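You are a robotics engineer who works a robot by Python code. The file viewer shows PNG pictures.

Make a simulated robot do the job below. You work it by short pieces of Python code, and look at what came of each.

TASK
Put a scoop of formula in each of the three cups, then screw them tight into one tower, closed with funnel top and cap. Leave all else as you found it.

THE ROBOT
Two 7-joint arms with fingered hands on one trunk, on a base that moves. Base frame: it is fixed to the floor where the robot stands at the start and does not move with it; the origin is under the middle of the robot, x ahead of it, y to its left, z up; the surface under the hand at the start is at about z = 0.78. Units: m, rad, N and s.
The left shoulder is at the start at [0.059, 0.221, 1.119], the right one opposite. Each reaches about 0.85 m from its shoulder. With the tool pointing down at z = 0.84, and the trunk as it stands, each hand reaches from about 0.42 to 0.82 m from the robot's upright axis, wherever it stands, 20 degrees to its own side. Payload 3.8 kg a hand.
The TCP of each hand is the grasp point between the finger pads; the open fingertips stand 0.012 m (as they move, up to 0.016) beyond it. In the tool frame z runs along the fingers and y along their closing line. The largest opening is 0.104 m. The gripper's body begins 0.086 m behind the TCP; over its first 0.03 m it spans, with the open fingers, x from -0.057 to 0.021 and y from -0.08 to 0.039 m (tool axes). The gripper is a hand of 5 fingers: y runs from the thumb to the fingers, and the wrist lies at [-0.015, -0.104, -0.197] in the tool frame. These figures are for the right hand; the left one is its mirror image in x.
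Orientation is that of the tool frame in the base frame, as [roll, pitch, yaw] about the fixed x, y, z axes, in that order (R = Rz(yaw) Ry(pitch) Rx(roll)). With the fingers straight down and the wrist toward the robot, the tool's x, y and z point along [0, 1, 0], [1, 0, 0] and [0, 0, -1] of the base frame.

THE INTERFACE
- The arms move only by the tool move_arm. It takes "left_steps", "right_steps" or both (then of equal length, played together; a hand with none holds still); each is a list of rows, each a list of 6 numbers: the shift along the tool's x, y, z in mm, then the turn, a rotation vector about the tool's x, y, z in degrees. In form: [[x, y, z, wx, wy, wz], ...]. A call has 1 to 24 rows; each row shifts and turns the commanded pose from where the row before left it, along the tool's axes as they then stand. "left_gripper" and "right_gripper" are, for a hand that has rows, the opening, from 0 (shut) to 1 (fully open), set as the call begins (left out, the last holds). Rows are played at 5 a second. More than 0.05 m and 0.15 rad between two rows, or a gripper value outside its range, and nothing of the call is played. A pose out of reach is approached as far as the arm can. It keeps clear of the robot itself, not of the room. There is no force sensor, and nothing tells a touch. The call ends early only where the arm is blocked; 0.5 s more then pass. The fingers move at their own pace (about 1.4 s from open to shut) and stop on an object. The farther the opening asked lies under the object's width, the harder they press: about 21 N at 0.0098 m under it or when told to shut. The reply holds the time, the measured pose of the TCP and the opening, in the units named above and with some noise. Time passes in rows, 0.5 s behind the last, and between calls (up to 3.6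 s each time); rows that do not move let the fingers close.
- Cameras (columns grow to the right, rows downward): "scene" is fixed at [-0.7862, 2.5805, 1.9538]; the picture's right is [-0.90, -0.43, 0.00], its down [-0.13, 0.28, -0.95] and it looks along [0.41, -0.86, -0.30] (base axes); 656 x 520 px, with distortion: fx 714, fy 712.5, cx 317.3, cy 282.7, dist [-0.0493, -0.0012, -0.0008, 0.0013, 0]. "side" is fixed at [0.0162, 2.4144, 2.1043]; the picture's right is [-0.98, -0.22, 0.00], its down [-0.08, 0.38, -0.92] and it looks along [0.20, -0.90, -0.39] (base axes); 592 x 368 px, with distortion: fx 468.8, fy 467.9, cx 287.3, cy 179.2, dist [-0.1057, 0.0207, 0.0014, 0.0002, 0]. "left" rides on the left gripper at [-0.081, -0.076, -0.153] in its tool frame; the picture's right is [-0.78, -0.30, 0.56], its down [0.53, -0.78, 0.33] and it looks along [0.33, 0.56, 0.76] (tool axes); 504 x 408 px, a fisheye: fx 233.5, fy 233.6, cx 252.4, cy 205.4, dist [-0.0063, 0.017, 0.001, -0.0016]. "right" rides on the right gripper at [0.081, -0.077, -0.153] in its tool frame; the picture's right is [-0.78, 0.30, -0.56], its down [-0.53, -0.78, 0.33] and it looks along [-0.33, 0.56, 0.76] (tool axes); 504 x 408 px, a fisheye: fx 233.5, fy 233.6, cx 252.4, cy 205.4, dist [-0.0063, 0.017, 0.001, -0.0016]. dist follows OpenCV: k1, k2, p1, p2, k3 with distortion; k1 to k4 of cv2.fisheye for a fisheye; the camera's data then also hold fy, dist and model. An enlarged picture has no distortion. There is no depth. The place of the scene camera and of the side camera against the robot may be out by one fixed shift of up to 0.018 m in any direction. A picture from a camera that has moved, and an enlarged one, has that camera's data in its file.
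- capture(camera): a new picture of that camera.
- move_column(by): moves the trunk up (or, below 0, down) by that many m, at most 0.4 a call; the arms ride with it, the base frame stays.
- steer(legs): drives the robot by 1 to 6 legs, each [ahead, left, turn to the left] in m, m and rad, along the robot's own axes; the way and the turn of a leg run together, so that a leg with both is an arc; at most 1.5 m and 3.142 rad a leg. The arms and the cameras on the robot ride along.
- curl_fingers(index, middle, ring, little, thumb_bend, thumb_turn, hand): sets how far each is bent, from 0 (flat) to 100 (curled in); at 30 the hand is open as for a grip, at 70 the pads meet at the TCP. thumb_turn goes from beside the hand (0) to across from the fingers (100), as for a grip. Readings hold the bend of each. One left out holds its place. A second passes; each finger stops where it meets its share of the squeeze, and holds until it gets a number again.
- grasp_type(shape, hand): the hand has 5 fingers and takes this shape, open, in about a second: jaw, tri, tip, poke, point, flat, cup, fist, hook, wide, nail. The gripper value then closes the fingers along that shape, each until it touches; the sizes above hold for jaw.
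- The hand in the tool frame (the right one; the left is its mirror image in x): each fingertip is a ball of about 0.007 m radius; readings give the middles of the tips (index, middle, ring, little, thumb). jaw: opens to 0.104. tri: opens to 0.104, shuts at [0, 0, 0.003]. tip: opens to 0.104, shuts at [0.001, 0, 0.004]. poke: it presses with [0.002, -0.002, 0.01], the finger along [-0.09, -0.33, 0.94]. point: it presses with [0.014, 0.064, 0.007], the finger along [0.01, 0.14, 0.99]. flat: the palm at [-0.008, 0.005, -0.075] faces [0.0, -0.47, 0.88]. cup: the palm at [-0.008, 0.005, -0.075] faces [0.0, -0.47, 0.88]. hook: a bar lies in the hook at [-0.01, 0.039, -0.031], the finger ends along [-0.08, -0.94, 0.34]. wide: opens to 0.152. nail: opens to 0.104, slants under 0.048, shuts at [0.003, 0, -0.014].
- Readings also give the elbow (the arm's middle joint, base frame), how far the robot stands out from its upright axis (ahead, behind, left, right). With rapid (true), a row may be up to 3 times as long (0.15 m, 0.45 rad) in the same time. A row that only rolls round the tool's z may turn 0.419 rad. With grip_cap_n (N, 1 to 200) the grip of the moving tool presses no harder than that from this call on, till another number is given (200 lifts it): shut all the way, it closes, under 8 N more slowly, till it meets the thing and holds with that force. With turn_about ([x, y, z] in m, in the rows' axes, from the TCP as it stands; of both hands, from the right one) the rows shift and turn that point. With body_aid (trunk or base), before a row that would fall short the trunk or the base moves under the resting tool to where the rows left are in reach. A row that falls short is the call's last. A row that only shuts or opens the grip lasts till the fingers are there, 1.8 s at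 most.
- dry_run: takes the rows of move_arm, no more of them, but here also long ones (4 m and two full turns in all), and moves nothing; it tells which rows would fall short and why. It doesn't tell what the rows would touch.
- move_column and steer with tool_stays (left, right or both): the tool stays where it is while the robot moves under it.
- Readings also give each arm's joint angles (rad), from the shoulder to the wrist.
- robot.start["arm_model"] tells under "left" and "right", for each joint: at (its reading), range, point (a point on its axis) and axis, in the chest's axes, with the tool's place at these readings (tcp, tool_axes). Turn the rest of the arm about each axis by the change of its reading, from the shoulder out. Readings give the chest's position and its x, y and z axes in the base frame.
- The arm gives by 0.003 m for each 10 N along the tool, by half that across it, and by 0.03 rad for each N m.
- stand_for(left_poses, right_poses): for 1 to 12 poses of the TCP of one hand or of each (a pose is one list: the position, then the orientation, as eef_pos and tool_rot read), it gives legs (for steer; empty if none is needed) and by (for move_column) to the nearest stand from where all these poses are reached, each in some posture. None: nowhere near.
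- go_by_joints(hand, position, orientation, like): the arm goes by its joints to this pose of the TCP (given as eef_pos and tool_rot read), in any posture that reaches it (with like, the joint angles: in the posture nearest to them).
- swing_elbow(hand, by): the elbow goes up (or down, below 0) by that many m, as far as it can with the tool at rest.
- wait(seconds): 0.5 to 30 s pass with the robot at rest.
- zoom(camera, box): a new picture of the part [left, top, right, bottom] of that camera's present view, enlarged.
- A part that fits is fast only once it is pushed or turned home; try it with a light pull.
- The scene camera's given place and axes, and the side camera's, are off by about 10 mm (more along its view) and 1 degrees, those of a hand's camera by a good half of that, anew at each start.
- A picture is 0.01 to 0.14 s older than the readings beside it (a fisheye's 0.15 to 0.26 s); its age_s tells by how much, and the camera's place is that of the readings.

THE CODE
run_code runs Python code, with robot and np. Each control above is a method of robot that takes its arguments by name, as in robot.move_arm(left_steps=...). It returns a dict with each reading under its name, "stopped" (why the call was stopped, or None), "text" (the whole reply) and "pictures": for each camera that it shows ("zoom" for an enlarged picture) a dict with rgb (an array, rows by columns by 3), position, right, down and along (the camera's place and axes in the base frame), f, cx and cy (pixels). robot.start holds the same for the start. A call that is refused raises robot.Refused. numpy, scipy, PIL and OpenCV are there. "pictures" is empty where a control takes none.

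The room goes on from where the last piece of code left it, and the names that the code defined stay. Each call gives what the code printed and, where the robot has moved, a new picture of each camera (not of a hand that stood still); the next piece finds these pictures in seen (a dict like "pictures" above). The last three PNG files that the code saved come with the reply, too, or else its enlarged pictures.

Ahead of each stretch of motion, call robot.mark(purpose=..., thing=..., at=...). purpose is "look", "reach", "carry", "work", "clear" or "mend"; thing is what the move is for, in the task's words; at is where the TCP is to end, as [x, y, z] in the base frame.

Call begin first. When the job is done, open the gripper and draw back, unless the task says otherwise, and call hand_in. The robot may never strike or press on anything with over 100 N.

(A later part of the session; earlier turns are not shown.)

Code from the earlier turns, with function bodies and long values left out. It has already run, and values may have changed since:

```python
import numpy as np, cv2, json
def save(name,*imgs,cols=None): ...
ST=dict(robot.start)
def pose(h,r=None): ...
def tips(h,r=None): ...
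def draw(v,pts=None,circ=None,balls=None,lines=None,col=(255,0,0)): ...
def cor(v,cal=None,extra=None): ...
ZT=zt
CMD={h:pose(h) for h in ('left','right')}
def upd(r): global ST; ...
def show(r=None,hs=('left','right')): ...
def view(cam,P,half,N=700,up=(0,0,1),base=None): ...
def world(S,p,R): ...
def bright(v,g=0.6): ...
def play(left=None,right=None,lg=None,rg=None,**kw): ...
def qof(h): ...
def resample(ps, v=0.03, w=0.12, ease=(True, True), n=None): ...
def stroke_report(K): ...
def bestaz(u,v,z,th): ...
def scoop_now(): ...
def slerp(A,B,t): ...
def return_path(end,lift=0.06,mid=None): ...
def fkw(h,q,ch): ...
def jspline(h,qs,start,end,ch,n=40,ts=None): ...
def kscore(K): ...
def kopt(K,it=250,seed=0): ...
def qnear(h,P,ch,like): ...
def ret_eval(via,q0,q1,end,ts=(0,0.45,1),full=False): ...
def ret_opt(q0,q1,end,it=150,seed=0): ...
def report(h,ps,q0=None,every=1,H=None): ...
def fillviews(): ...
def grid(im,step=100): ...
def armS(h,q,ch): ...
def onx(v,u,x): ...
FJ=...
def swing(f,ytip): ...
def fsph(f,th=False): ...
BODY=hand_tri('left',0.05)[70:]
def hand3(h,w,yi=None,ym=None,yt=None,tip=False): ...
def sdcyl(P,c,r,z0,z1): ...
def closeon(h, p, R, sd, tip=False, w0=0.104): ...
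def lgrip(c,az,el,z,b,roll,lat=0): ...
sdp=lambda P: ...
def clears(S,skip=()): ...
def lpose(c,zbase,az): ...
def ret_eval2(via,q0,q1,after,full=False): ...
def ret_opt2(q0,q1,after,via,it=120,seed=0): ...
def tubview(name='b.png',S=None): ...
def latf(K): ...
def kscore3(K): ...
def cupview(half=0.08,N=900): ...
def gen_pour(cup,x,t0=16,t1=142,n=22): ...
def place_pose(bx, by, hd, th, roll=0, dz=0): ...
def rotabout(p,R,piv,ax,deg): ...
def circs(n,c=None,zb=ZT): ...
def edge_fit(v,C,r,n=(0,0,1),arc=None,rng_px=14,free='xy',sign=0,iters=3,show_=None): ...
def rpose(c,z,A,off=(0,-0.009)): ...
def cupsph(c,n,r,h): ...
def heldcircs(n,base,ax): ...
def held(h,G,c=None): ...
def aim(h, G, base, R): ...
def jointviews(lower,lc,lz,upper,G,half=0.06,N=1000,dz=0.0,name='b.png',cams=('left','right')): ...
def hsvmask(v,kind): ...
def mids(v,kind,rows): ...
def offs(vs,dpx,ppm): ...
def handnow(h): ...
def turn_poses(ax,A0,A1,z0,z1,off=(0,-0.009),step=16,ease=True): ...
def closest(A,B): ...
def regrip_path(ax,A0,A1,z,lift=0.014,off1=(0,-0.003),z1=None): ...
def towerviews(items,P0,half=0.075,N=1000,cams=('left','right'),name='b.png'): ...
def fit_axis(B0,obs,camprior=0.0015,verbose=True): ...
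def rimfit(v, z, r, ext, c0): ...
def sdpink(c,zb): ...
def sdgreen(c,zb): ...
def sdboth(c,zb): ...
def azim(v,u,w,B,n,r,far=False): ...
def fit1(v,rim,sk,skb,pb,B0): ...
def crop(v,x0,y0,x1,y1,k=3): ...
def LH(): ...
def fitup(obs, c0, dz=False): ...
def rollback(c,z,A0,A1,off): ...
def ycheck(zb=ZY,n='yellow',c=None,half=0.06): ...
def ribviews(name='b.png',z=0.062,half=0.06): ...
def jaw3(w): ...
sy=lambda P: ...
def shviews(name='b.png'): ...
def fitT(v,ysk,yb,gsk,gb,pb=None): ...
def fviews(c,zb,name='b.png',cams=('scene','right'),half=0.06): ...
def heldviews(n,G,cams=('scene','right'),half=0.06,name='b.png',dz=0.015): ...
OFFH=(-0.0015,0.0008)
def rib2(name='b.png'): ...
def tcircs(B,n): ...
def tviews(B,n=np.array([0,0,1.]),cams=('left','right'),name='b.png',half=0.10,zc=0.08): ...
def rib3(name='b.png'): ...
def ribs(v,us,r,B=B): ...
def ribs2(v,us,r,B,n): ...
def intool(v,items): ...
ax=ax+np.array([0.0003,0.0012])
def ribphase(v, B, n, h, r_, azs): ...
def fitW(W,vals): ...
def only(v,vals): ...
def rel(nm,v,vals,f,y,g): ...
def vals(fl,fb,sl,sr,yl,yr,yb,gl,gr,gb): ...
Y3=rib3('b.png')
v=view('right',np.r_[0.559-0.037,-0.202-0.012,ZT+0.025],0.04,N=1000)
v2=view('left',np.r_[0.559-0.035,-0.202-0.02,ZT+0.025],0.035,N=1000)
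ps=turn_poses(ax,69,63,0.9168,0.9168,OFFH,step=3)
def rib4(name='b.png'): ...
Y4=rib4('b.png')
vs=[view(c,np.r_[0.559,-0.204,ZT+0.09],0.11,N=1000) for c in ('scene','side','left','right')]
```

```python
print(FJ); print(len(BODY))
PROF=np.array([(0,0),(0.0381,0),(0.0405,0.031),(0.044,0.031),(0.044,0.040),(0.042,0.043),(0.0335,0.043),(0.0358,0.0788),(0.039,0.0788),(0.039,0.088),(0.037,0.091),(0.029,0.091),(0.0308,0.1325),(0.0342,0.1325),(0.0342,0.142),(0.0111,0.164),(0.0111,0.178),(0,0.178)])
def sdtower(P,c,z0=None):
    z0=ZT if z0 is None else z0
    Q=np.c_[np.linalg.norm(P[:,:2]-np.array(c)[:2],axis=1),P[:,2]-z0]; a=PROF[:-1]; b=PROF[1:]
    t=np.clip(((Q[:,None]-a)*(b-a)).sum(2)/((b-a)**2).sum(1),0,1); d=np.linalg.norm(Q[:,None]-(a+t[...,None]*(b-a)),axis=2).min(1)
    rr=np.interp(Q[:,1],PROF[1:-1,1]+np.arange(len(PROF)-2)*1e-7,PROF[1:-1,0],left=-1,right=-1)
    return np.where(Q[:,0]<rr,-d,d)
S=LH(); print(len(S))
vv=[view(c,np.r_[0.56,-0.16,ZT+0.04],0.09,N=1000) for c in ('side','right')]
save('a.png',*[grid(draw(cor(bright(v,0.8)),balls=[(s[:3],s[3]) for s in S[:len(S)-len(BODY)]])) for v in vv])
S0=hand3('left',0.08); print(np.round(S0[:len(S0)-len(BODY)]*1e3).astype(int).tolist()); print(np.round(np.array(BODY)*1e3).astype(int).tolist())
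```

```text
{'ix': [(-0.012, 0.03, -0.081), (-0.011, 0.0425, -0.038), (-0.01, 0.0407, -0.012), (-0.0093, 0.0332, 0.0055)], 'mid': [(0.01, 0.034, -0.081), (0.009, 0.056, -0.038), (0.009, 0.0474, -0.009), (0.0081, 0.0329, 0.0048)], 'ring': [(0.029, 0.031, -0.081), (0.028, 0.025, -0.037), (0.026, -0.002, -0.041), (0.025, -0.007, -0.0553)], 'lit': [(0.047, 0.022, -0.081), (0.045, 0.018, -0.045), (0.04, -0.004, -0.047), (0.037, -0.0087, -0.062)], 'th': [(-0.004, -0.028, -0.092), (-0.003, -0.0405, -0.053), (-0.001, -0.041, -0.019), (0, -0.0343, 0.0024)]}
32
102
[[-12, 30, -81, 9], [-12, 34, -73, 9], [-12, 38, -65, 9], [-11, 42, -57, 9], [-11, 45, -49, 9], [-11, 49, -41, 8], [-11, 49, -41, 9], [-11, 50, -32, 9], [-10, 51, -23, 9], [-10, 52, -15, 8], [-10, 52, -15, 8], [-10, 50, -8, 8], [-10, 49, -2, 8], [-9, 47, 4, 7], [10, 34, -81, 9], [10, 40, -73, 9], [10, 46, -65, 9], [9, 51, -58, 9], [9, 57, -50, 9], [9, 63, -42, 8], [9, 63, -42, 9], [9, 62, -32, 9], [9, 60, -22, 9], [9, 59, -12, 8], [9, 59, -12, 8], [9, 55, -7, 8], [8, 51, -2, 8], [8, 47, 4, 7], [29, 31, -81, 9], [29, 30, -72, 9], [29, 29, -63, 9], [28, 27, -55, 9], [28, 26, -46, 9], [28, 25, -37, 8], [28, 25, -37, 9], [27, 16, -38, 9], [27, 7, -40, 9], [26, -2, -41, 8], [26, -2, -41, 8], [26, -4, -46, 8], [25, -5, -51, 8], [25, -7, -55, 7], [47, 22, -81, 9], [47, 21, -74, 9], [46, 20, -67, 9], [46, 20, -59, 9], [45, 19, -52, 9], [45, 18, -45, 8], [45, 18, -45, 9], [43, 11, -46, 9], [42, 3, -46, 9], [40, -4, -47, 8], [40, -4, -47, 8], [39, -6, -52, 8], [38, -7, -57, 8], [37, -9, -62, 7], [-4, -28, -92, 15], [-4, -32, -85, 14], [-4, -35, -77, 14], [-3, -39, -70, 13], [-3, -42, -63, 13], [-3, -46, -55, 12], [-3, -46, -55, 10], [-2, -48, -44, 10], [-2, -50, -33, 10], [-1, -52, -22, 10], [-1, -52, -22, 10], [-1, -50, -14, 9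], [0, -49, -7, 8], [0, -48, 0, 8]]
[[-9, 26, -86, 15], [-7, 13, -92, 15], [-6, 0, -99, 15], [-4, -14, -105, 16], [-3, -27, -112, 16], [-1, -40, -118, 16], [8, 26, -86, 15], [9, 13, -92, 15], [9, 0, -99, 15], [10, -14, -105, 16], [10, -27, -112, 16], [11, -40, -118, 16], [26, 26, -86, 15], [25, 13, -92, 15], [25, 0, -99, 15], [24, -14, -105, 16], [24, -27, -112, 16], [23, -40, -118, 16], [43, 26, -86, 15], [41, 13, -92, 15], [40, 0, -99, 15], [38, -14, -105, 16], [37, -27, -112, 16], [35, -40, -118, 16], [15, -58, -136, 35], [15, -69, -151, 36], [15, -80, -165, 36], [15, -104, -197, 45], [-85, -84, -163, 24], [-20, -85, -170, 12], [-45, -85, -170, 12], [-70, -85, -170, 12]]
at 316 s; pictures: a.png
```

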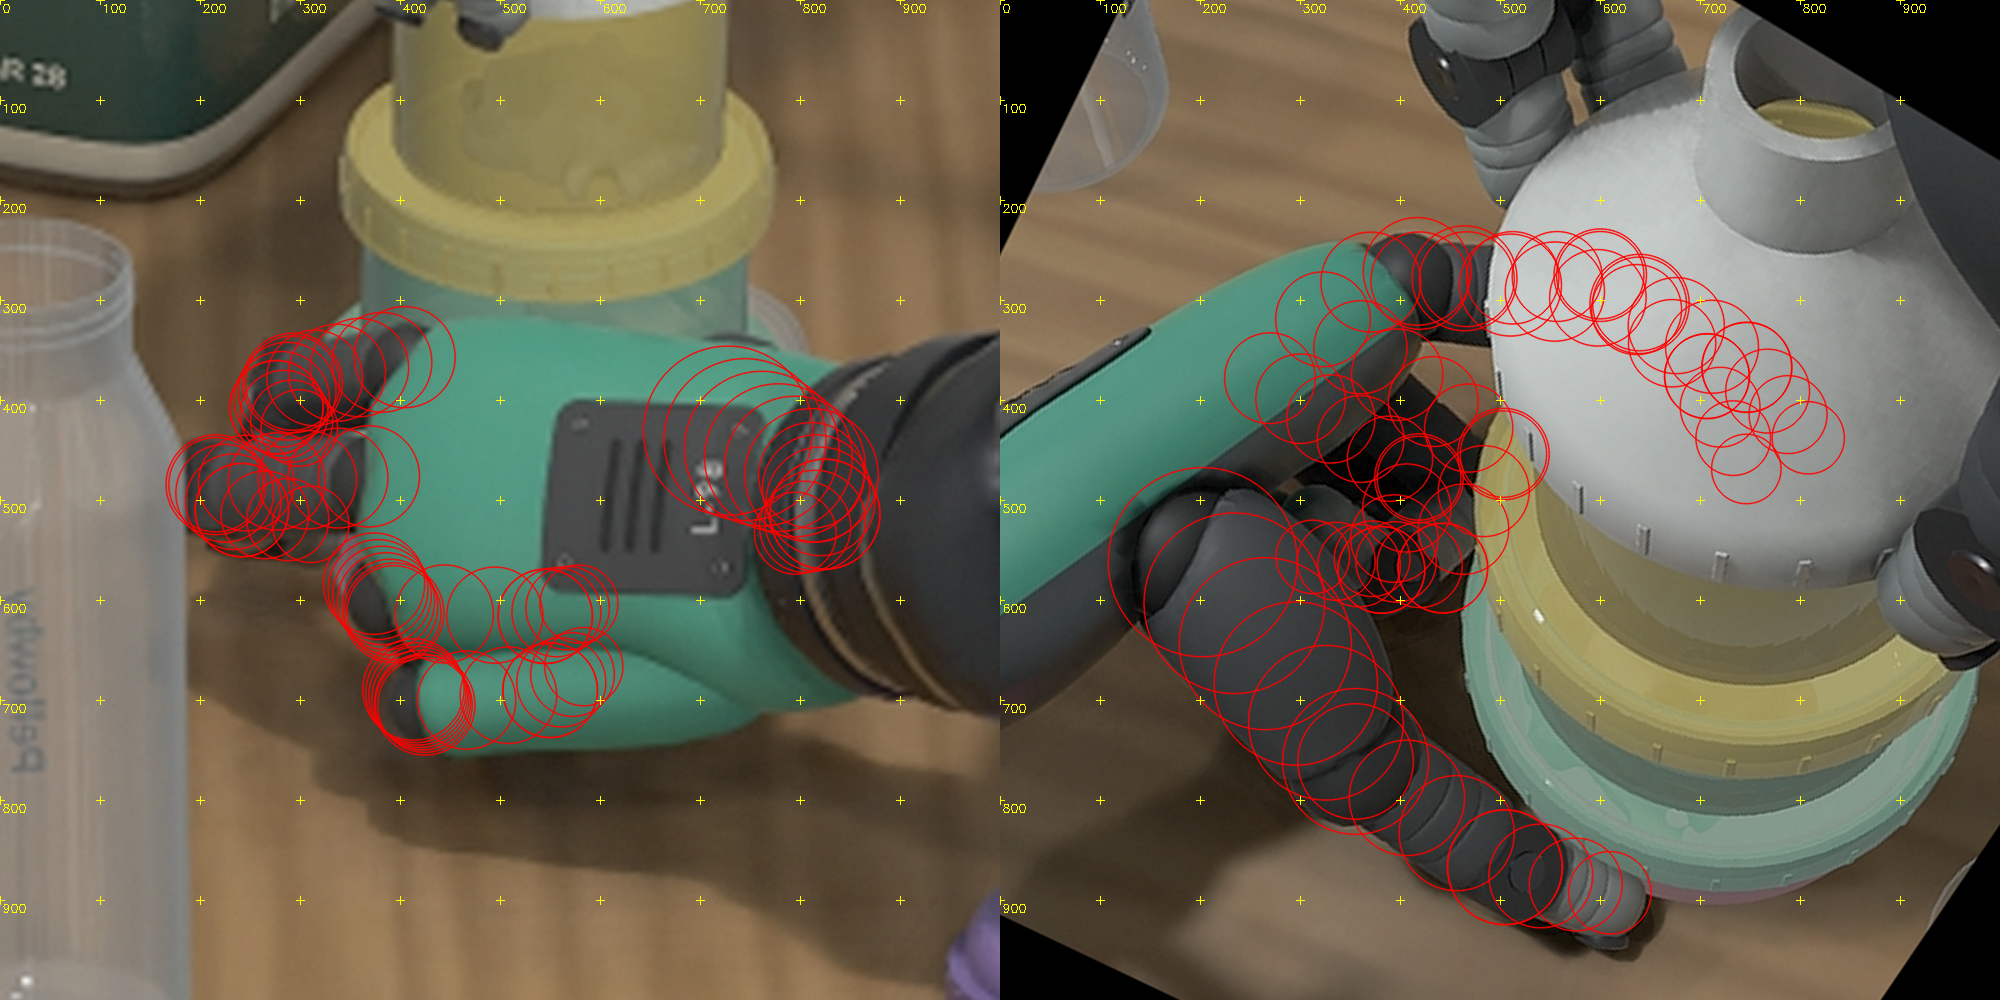

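```python
def contact(h,p,R,c,z0=None,pen=0.0015):
    out={}
    for nm,key,sg in (('i','ix',1),('m','mid',1),('t','th',-1)):
        best=None
        for y in np.arange(0.060,0.02,-0.0005):
            S=np.array(fsph(swing(FJ[key],sg*y),key=='th'))
            if h=='right': S[:,0]*=-1
            Wd=world(S,p,R); d=sdtower(Wd[:,:3],c,z0)-Wd[:,3]
            if d.min()<-pen: best=(sg*y,int(d.argmin()),Wd[d.argmin(),:3]); break
        out[nm]=best
    return out
c0=np.array([0.56,-0.204]); rows=[]
for el in (30,34,38,42,46,50):
    for roll in (-5,0,5,10):
        for z in (0.012,0.014,0.016,0.018):
            for b in (-0.002,0.002,0.006):
                p,R=lgrip(c0,-72,el,z,b,roll); o=contact('left',p,R,c0)
                if None in o.values(): continue
                S=world(hand3('left',0,o['i'][0],o['m'][0],o['t'][0]),p,R); tb=(S[:,2]-S[:,3]-ZT); tw=sdtower(S[:,:3],c0)-S[:,3]
                rest=np.r_[0:10,14:24,28:66,70:102]
                So=world(hand3('left',0.098),p,R); tbo=(So[:,2]-So[:,3]-ZT).min()
                rows.append((min(tb.min(),tbo,tw[rest].min()),el,roll,z,b,round(tb.min()*1e3,1),int(tb.argmin()),round(tbo*1e3,1),round(tw[rest].min()*1e3,1),int(rest[tw[rest].argmin()]),[(v[1],round((v[2][2]-ZT)*1e3)) for v in o.values()]))
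good=[r for r in rows if r[-1][0][1]<=25 and r[-1][0][0]>=12]
for r in sorted(good,key=lambda r:-r[0])[:15]: print(r[1:])
p,R=CMD['left']; o=contact('left',p,R,(0.562,-0.202)); print(o)
S=world(hand3('left',0,o['i'][0],o['m'][0],o['t'][0]),p,R); print((S[:,2]-S[:,3]-ZT).min())
```

```text
(38, -5, 0.018, 0.006, np.float64(-1.0), 27, np.float64(-0.4), np.float64(-0.8), 9, [(13, 20), (13, 6), (11, 31)])
(50, -5, 0.016, 0.006, np.float64(-1.9), 27, np.float64(-0.8), np.float64(-1.4), 9, [(13, 16), (13, 5), (11, 30)])
(46, -5, 0.016, 0.006, np.float64(-2.3), 27, np.float64(-1.4), np.float64(-1.2), 9, [(13, 17), (13, 5), (11, 30)])
(42, -5, 0.016, 0.006, np.float64(-2.7), 27, np.float64(-1.9), np.float64(-0.9), 9, [(13, 17), (13, 4), (11, 29)])
(38, -5, 0.016, 0.002, np.float64(-3.0), 27, np.float64(-2.4), np.float64(-1.4), 9, [(13, 18), (13, 4), (11, 29)])
(38, -5, 0.016, 0.006, np.float64(-3.0), 27, np.float64(-2.4), np.float64(-0.5), 9, [(13, 18), (13, 4), (11, 29)])
(42, 0, 0.012, 0.006, np.float64(-3.9), 27, np.float64(-2.3), np.float64(-1.6), 9, [(13, 16), (13, 3), (13, 11)])
(50, -5, 0.014, 0.006, np.float64(-3.9), 27, np.float64(-2.8), np.float64(-0.9), 9, [(13, 14), (13, 3), (11, 28)])
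(34, -5, 0.018, 0.006, np.float64(-4.3), 48, np.float64(-4.3), np.float64(-0.1), 9, [(13, 20), (13, 6), (11, 30)])
(46, -5, 0.014, 0.002, np.float64(-4.3), 27, np.float64(-3.4), np.float64(-1.8), 8, [(13, 15), (13, 3), (11, 28)])
(46, -5, 0.014, 0.006, np.float64(-4.3), 27, np.float64(-3.4), np.float64(-0.8), 65, [(13, 15), (13, 3), (11, 28)])
(42, -5, 0.014, 0.002, np.float64(-4.7), 27, np.float64(-3.9), np.float64(-1.4), 8, [(13, 15), (13, 2), (11, 27)])
(42, -5, 0.014, 0.006, np.float64(-4.7), 27, np.float64(-3.9), np.float64(-1.1), 65, [(13, 15), (13, 2), (11, 27)])
(38, 0, 0.012, 0.006, np.float64(-4.8), 48, np.float64(-4.8), np.float64(-1.2), 9, [(13, 17), (13, 3), (13, 11)])
(38, -5, 0.014, 0.002, np.float64(-5.0), 27, np.float64(-4.4), np.float64(-1.2), 65, [(13, 16), (13, 2), (11, 27)])
{'i': (np.float64(0.04849999999999999), 13, array([ 0.6109, -0.1967,  0.8143])), 'm': (np.float64(0.04199999999999998), 13, array([ 0.6048, -0.189 ,  0.7985])), 't': (np.float64(-0.046999999999999986), 13, array([ 0.5179, -0.2096,  0.7943]))}
0.0024633441707239134
at 316 s; pictures: none, as the robot has not moved
```

```python
obs=[(vs[0],0.177,0.0111,[460,562,None,None]),(vs[0],0.137,0.0342,[None,663,None,None]),(vs[0],0.1325,0.0342,[None,None,None,374]),(vs[0],0.085,0.039,[325,683,None,None]),
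     (vs[1],0.177,0.0111,[None,562,None,None]),(vs[1],0.137,0.0342,[None,666,None,None]),(vs[1],0.085,0.039,[323,682,None,None]),(vs[1],0.1325,0.0342,[None,None,None,392]),
     (vs[2],0.138,0.0342,[297,693,None,None]),(vs[2],0.1325,0.0342,[None,None,None,343]),(vs[2],0.086,0.039,[313,682,None,None]),(vs[2],0.0788,0.039,[None,None,None,667]),(vs[2],0.038,0.044,[321,675,None,None]),(vs[2],0.168,0.0111,[410,560,None,None]),
     (vs[3],0.177,0.0111,[387,None,168,284]),(vs[3],0.138,0.0342,[285,None,None,None]),(vs[3],0.1325,0.0342,[None,None,None,567]),(vs[3],0.0788,0.039,[None,None,None,694]),(vs[3],0.086,0.039,[317,None,None,None]),(vs[3],0.038,0.044,[333,675,None,None])]
B7,n7=fit_axis(np.r_[0.559,-0.204,ZT],obs); d=-(0.137*n7)[:2]; print(d)
p,R=rpose(ax,0.9168,71,OFFH); tg=p+np.r_[d,-0.0015]
robot.mark(purpose='mend',thing='tower (set upright)',at=[float(x) for x in tg])
r=play(right=[rpose(ax,0.9168,67,OFFH),(p,R)])
r=play(left=[CMD['left']]*5,right=[(p,R),(p,R),(p+(tg-p)*0.3,R),(p+(tg-p)*0.75,R),(tg,R)],lg=0.95); show()
vs=[view(c,np.r_[0.559,-0.204,ZT+0.09],0.11,N=1000) for c in ('scene','side','left','right')]
save('a.png',*[grid(bright(v,0.85)['rgb'].copy()) for v in vs[:2]])
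save('b.png',*[grid(bright(v,0.85)['rgb'].copy()) for v in vs[2:]])
```

```text
res [-0.  -0.   0.6 -0.1  0.7 -1.2  0.1 -0.9  1.6 -0.8 -0.1 -3.1 -0.4  0.1 -0.4 -0.8 -0.2  1.6  0.5  2.2  0.2  0.  -0.3  0.6  0.7  0.1 -0.4 -0.3  0.1 -0.6] cam [-0.1  0.3 -0.7  0.5  0.5 -0.2  0.6  0.1 -0.5 -1.  -0.9  1.4]
base [ 0.5596 -0.2055  0.7824] lean deg [-1.6  2. ]
[ 0.0039 -0.0048]
t 319.4 stopped None chest [0.0965, -0.21, 1.2308]
left [ 0.5626 -0.2007  0.7999] err mm [-0.5 -1.7 -1.6] deg [-0.1  0.1  0.3] w 0.0993 bend [32.0, 32.0, 95.0, 96.0, 31.0, 97.0] q [0.182, 0.649, -0.885, 1.751, -0.639, -0.29, 2.309] elbow [0.1943, 0.1685, 0.985]
right [ 0.5602 -0.2036  0.9194] err mm [-0.2 -2.2  4.1] deg [ 0.4 -0.2 -0.5] w 0.0567 bend [50.0, 48.0, 100.0, 100.0, 48.0, 100.0] q [1.524, 0.625, -1.761, 1.761, 1.52, -0.689, -0.143] elbow [0.3776, -0.5843, 1.1946]
at 319 s; pictures: scene, right, left, side, a.png, b.png
```

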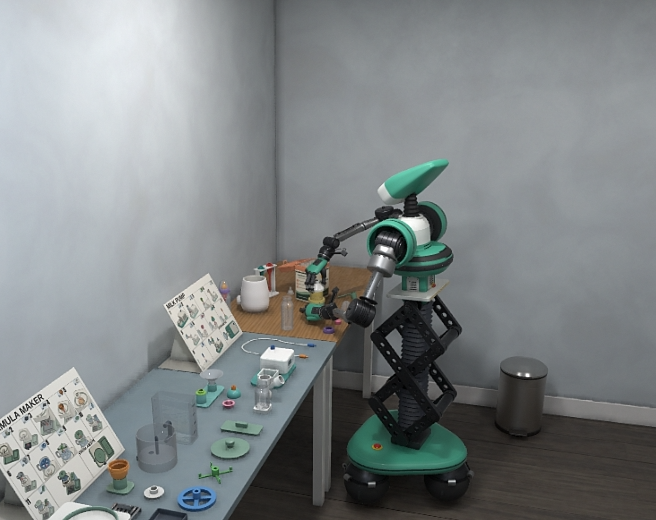

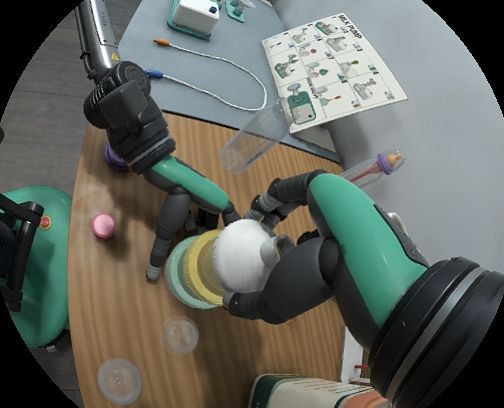

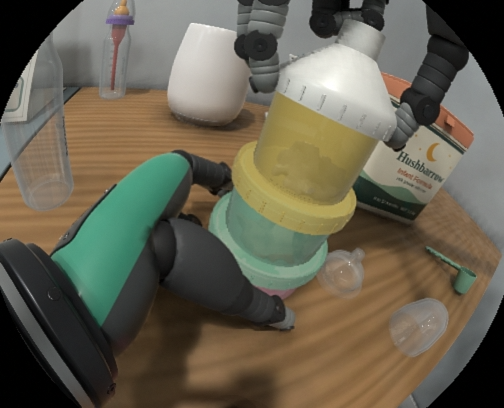

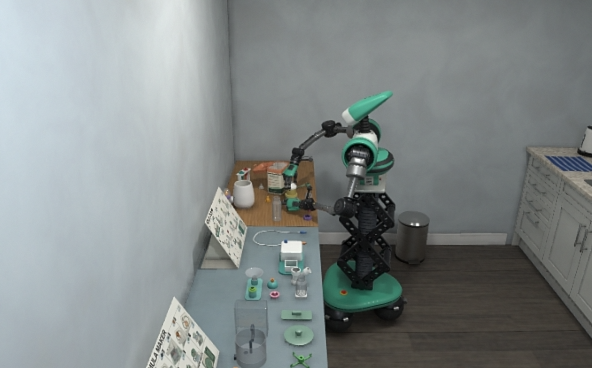

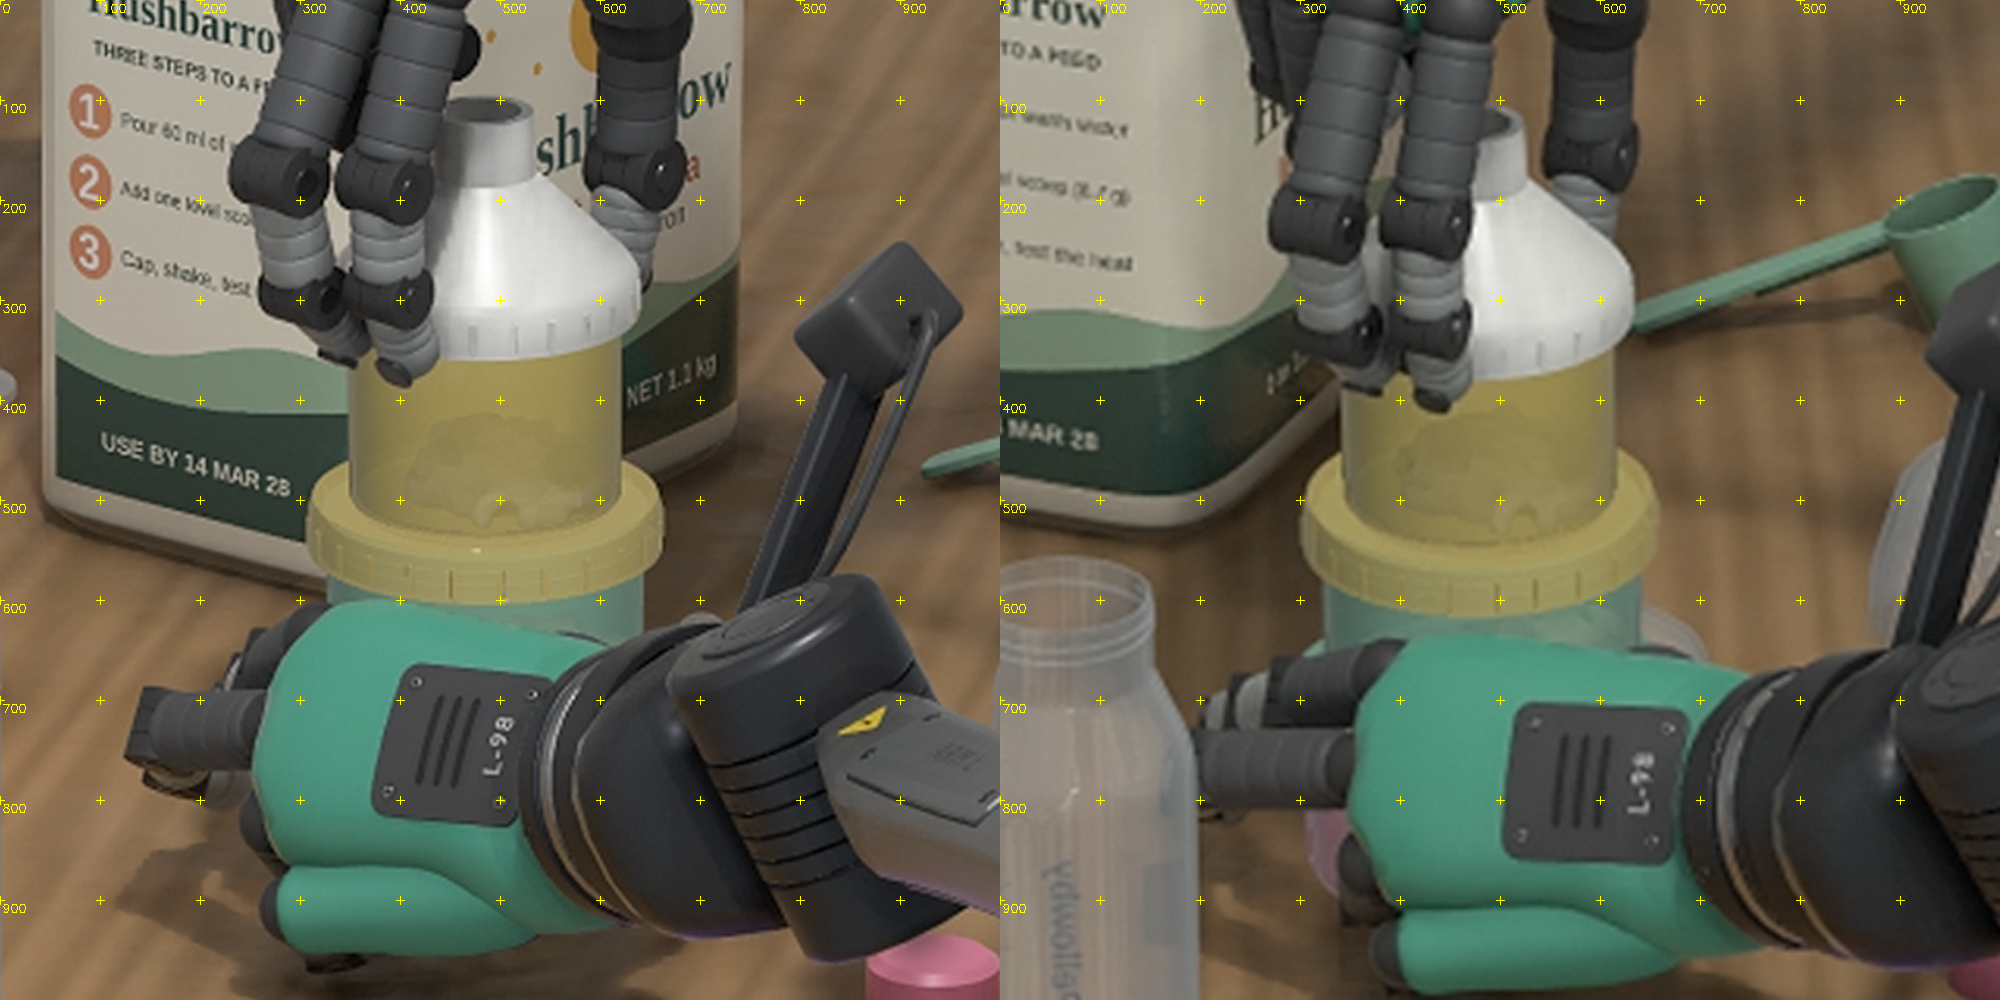

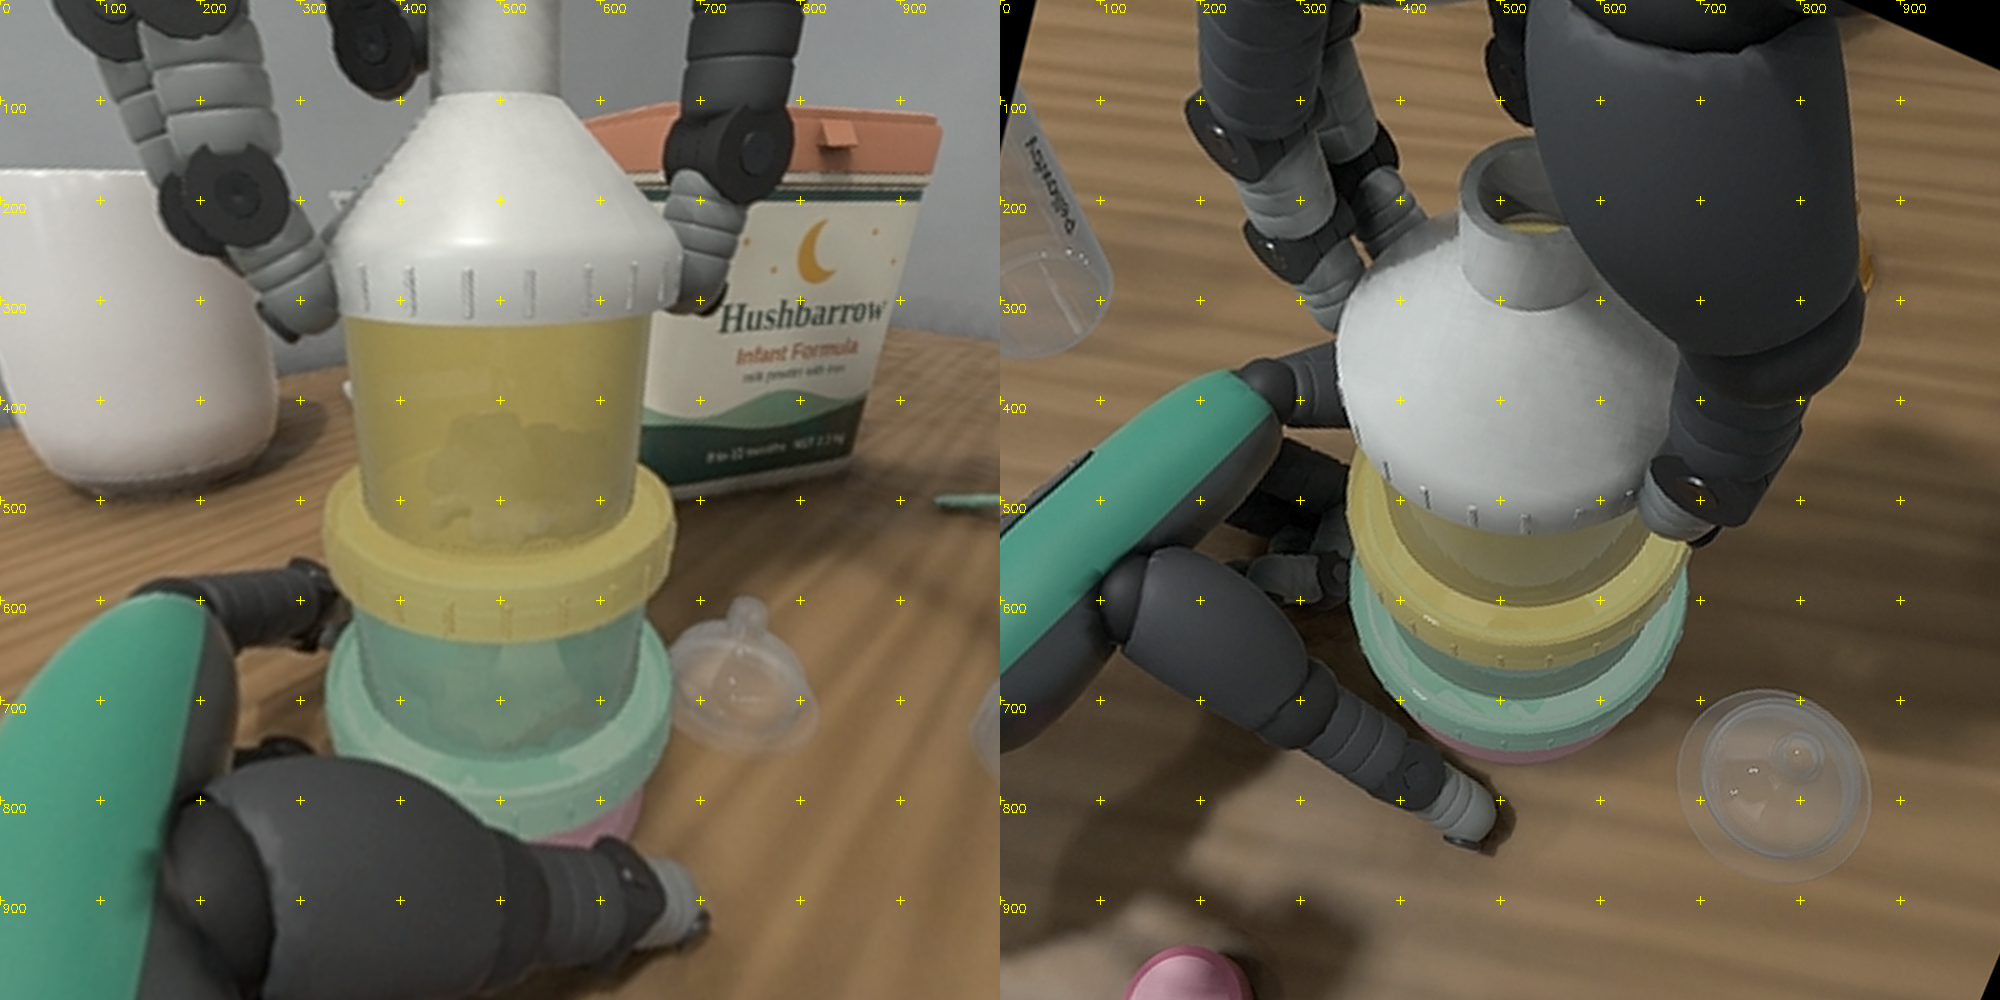

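```python
obs=[(vs[0],0.177,0.0111,[None,535,None,None]),(vs[0],0.137,0.0342,[None,641,None,None]),(vs[0],0.1325,0.0342,[None,None,None,361]),(vs[0],0.085,0.039,[307,665,None,None]),
     (vs[1],0.177,0.0111,[None,526,None,None]),(vs[1],0.137,0.0342,[None,634,None,None]),(vs[1],0.085,0.039,[302,659,None,None]),(vs[1],0.1325,0.0342,[None,None,None,380]),
     (vs[2],0.138,0.0342,[None,681,None,None]),(vs[2],0.1325,0.0342,[None,None,None,325]),(vs[2],0.086,0.039,[324,676,None,None]),(vs[2],0.0788,0.039,[None,None,None,642]),(vs[2],0.038,0.044,[325,672,None,None]),(vs[2],0.168,0.0111,[429,561,None,None]),
     (vs[3],0.177,0.0111,[459,None,137,236]),(vs[3],0.138,0.0342,[336,None,None,None]),(vs[3],0.1325,0.0342,[None,None,None,535]),(vs[3],0.0788,0.039,[None,None,None,669]),(vs[3],0.086,0.039,[346,None,None,None]),(vs[3],0.038,0.044,[349,689,None,None]),(vs[3],0.031,0.044,[None,None,None,751]),(vs[3],0.0,0.0381,[None,None,None,765])]
B8,n8=fit_axis(np.r_[0.561,-0.206,ZT],obs); print(B8+0.137*n8,B8+0.02*n8)
C4=(B8+0.07*n8)[:2]
for b in (0.0025,0.001,0.0,-0.001):
  for roll in (10,8):
    p,R=lgrip(C4,-72,33,0.0215,b,roll); o=contact('left',p,R,C4)
    S=world(hand3('left',0,0.062,o['m'][0],o['t'][0]),p,R); tb=(S[:,2]-S[:,3]-ZT); tw=sdtower(S[:,:3],C4)-S[:,3]
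    m,t=o['m'][2],o['t'][2]; u=(m-t)[:2]; u/=np.linalg.norm(u); off=np.cross(u,t[:2]-C4)
    print(b,roll,np.round(p,4),'table',round(tb.min()*1e3,1),'ring',round(tw[28:56].min()*1e3,1),'index',round(tw[:14].min()*1e3,1),'mid rest',round(tw[14:25].min()*1e3,1),'thumb rest',round(tw[56:67].min()*1e3,1),'heights',round((m[2]-ZT)*1e3),round((t[2]-ZT)*1e3),'chord off',round(off*1e3,1),o['m'][0],o['t'][0],clears(S,('table',)))
print(CMD['left'][0],pose('left')[0],np.array(ST['left_fingertips']))
v=view('right',np.r_[C4[0]-0.042,C4[1]+0.01,ZT+0.02],0.04,N=1000); v2=view('left',np.r_[C4[0]-0.035,C4[1]-0.01,ZT+0.025],0.04,N=1000)
save('a.png',grid(bright(v,0.7)['rgb'].copy()),grid(bright(v2,0.7)['rgb'].copy()))
```

```text
res [-0.1 -0.  -0.2  1.1 -1.  -0.3 -0.2  1.1 -0.5 -0.2  0.  -0.  -1.1 -0.6 -0.2  1.3  0.9  0.  -0.6  0.4 -1.9  3.3  0.1 -0.8 -0.1 -0.2  0.2 -0.7  1.7 -2. ] cam [-0.   0.6 -1.2  0.5  0.6 -0.7 -0.7  0.4 -1.   0.2 -1.6  2.9]
base [ 0.5619 -0.2062  0.7813] lean deg [0.7 0. ]
[ 0.5637 -0.2061  0.9183] [ 0.5622 -0.2062  0.8013]
0.0025 10 [ 0.562  -0.2038  0.8015] table 2.5 ring 2.2 index 8.5 mid rest 6.2 thumb rest 1.6 heights 19 14 chord off 2.6 0.043999999999999984 -0.045499999999999985 [('purple', 25), ('teat1', 45), ('cap', 50)]
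0.0025 8 [ 0.562  -0.2038  0.8015] table 1.7 ring 2.3 index 9.0 mid rest 6.7 thumb rest 0.6 heights 18 16 chord off 2.5 0.043999999999999984 -0.044999999999999984 [('purple', 27), ('teat1', 44), ('cap', 51)]
0.001 10 [ 0.5625 -0.2052  0.8015] table 2.5 ring 0.8 index 8.6 mid rest 5.9 thumb rest 1.0 heights 19 14 chord off 1.1 0.043999999999999984 -0.045499999999999985 [('purple', 25), ('teat1', 44), ('cap', 50)]
0.001 8 [ 0.5625 -0.2052  0.8015] table 1.7 ring 0.8 index 9.1 mid rest 6.5 thumb rest 0.3 heights 18 16 chord off 1.0 0.043999999999999984 -0.045499999999999985 [('purple', 27), ('teat1', 43), ('cap', 51)]
0.0 10 [ 0.5628 -0.2062  0.8015] table 2.5 ring -0.2 index 8.7 mid rest 5.7 thumb rest 0.6 heights 19 14 chord off 0.1 0.043999999999999984 -0.045499999999999985 [('purple', 26), ('teat1', 43), ('cap', 51)]
0.0 8 [ 0.5628 -0.2062  0.8015] table 1.7 ring -0.2 index 9.1 mid rest 6.3 thumb rest -0.0 heights 18 16 chord off 0.1 0.043999999999999984 -0.045499999999999985 [('purple', 28), ('teat1', 42), ('cap', 51)]
-0.001 10 [ 0.5631 -0.2071  0.8015] table 2.5 ring -1.2 index 8.8 mid rest 5.6 thumb rest 0.3 heights 19 14 chord off -0.9 0.043999999999999984 -0.045499999999999985 [('purple', 26), ('teat1', 42), ('cap', 51)]
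-0.001 8 [ 0.5631 -0.2071  0.8015] table 1.7 ring -1.1 index 9.2 mid rest 6.1 thumb rest -0.4 heights 18 16 chord off -0.9 0.043999999999999984 -0.045499999999999985 [('purple', 28), ('teat1', 41), ('cap', 52)]
[ 0.5631 -0.199   0.8015] [ 0.5626 -0.2007  0.7999] [[-0.0093  0.0569  0.004 ]
 [ 0.0083  0.0567  0.0038]
 [ 0.0252 -0.007  -0.0563]
 [ 0.0359 -0.0083 -0.0619]
 [ 0.0006 -0.0582  0.0025]]
at 319 s; pictures: a.png
```

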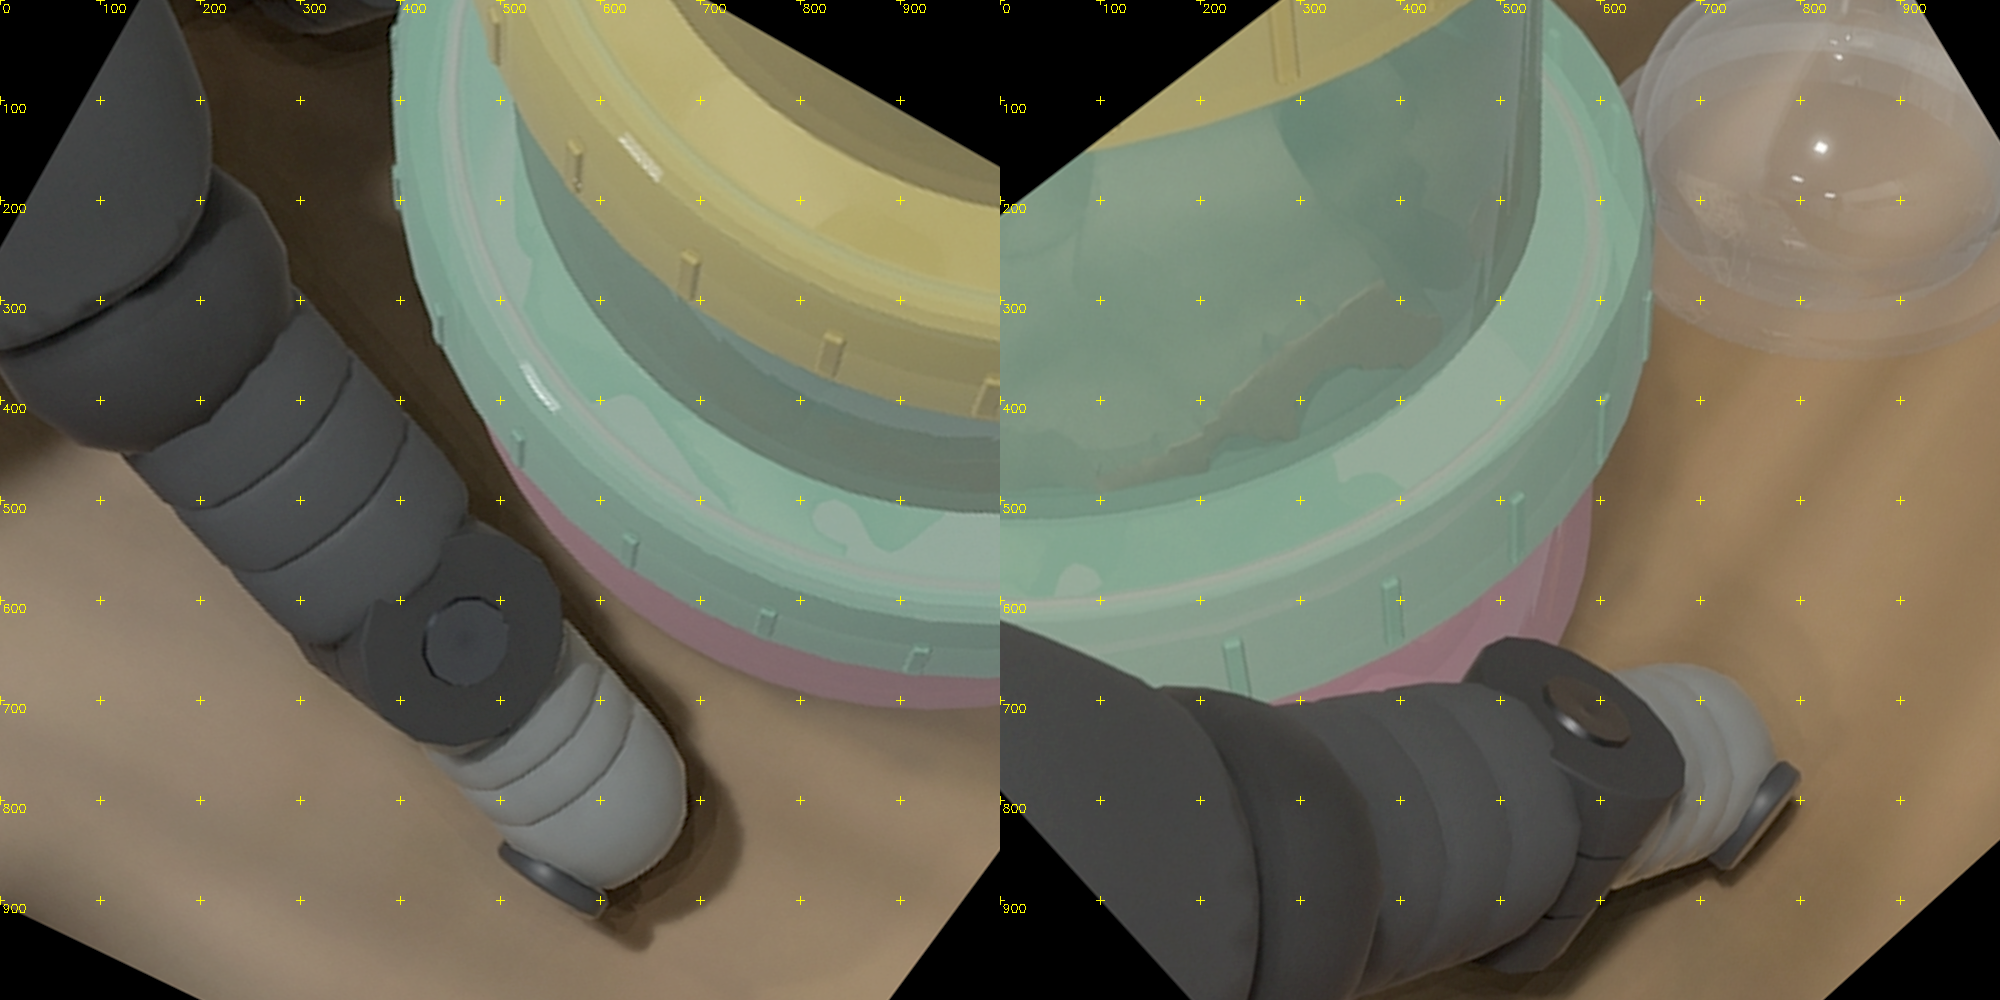

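```python
p,R=CMD['left']; tg=np.array([0.5631,-0.2040,0.8017])
robot.mark(purpose='reach',thing='bottom cup (hold it)',at=[float(x) for x in tg])
r=play(left=[((p+tg)/2,R),(tg,R)])
r=robot.curl_fingers(middle=54,thumb_bend=47,hand='left'); upd(r); print(r['text'][:300]); show()
print(np.array(ST['left_fingertips'])); print(tips('left'))
vs=[view(c,np.r_[C4,ZT+0.07],0.10,N=1000) for c in ('left','right')]
save('b.png',*[grid(bright(v,0.85)['rgb'].copy()) for v in vs])
```

```text
t: 321.4
left_eef_pos: [0.5621, -0.2065, 0.8]
left_tool_rot: [2.877, 0.975, 1.573]
left_width: 0.0873
left_shape: fingers
left_bend: [29.0, 41.0, 95.0, 96.0, 51.0, 97.0]
left_fingertips: [[-0.0083, 0.0599, 0.0024], [0.0114, 0.0441, 0.0034], [0.0252, -0.007, -0.0563], [0.0359, -0.0083, -0.0619], [-0.
t 321.4 stopped None chest [0.0966, -0.2102, 1.2308]
left [ 0.5621 -0.2065  0.8   ] err mm [-1.  -2.5 -1.7] deg [-0.2 -0.1  0.2] w 0.0873 bend [29.0, 41.0, 95.0, 96.0, 51.0, 97.0] q [0.18, 0.634, -0.885, 1.745, -0.648, -0.295, 2.302] elbow [0.1941, 0.1632, 0.9862]
right [ 0.5627 -0.2038  0.9177] err mm [ 2.3 -2.4  2.4] deg [ 0.4 -0.2 -0.6] w 0.0564 bend [50.0, 48.0, 100.0, 100.0, 48.0, 100.0] q [1.524, 0.625, -1.761, 1.759, 1.52, -0.689, -0.143] elbow [0.3776, -0.5843, 1.1946]
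[[-0.0083  0.0599  0.0024]
 [ 0.0114  0.0441  0.0034]
 [ 0.0252 -0.007  -0.0563]
 [ 0.0359 -0.0083 -0.0619]
 [-0.0025 -0.0418  0.003 ]]
[[ 0.6205 -0.2     0.8144]
 [ 0.6055 -0.1932  0.7952]
 [ 0.5405 -0.1489  0.8086]
 [ 0.5378 -0.1388  0.8026]
 [ 0.5226 -0.2194  0.7943]]
at 322 s; pictures: scene, left, side, b.png
```

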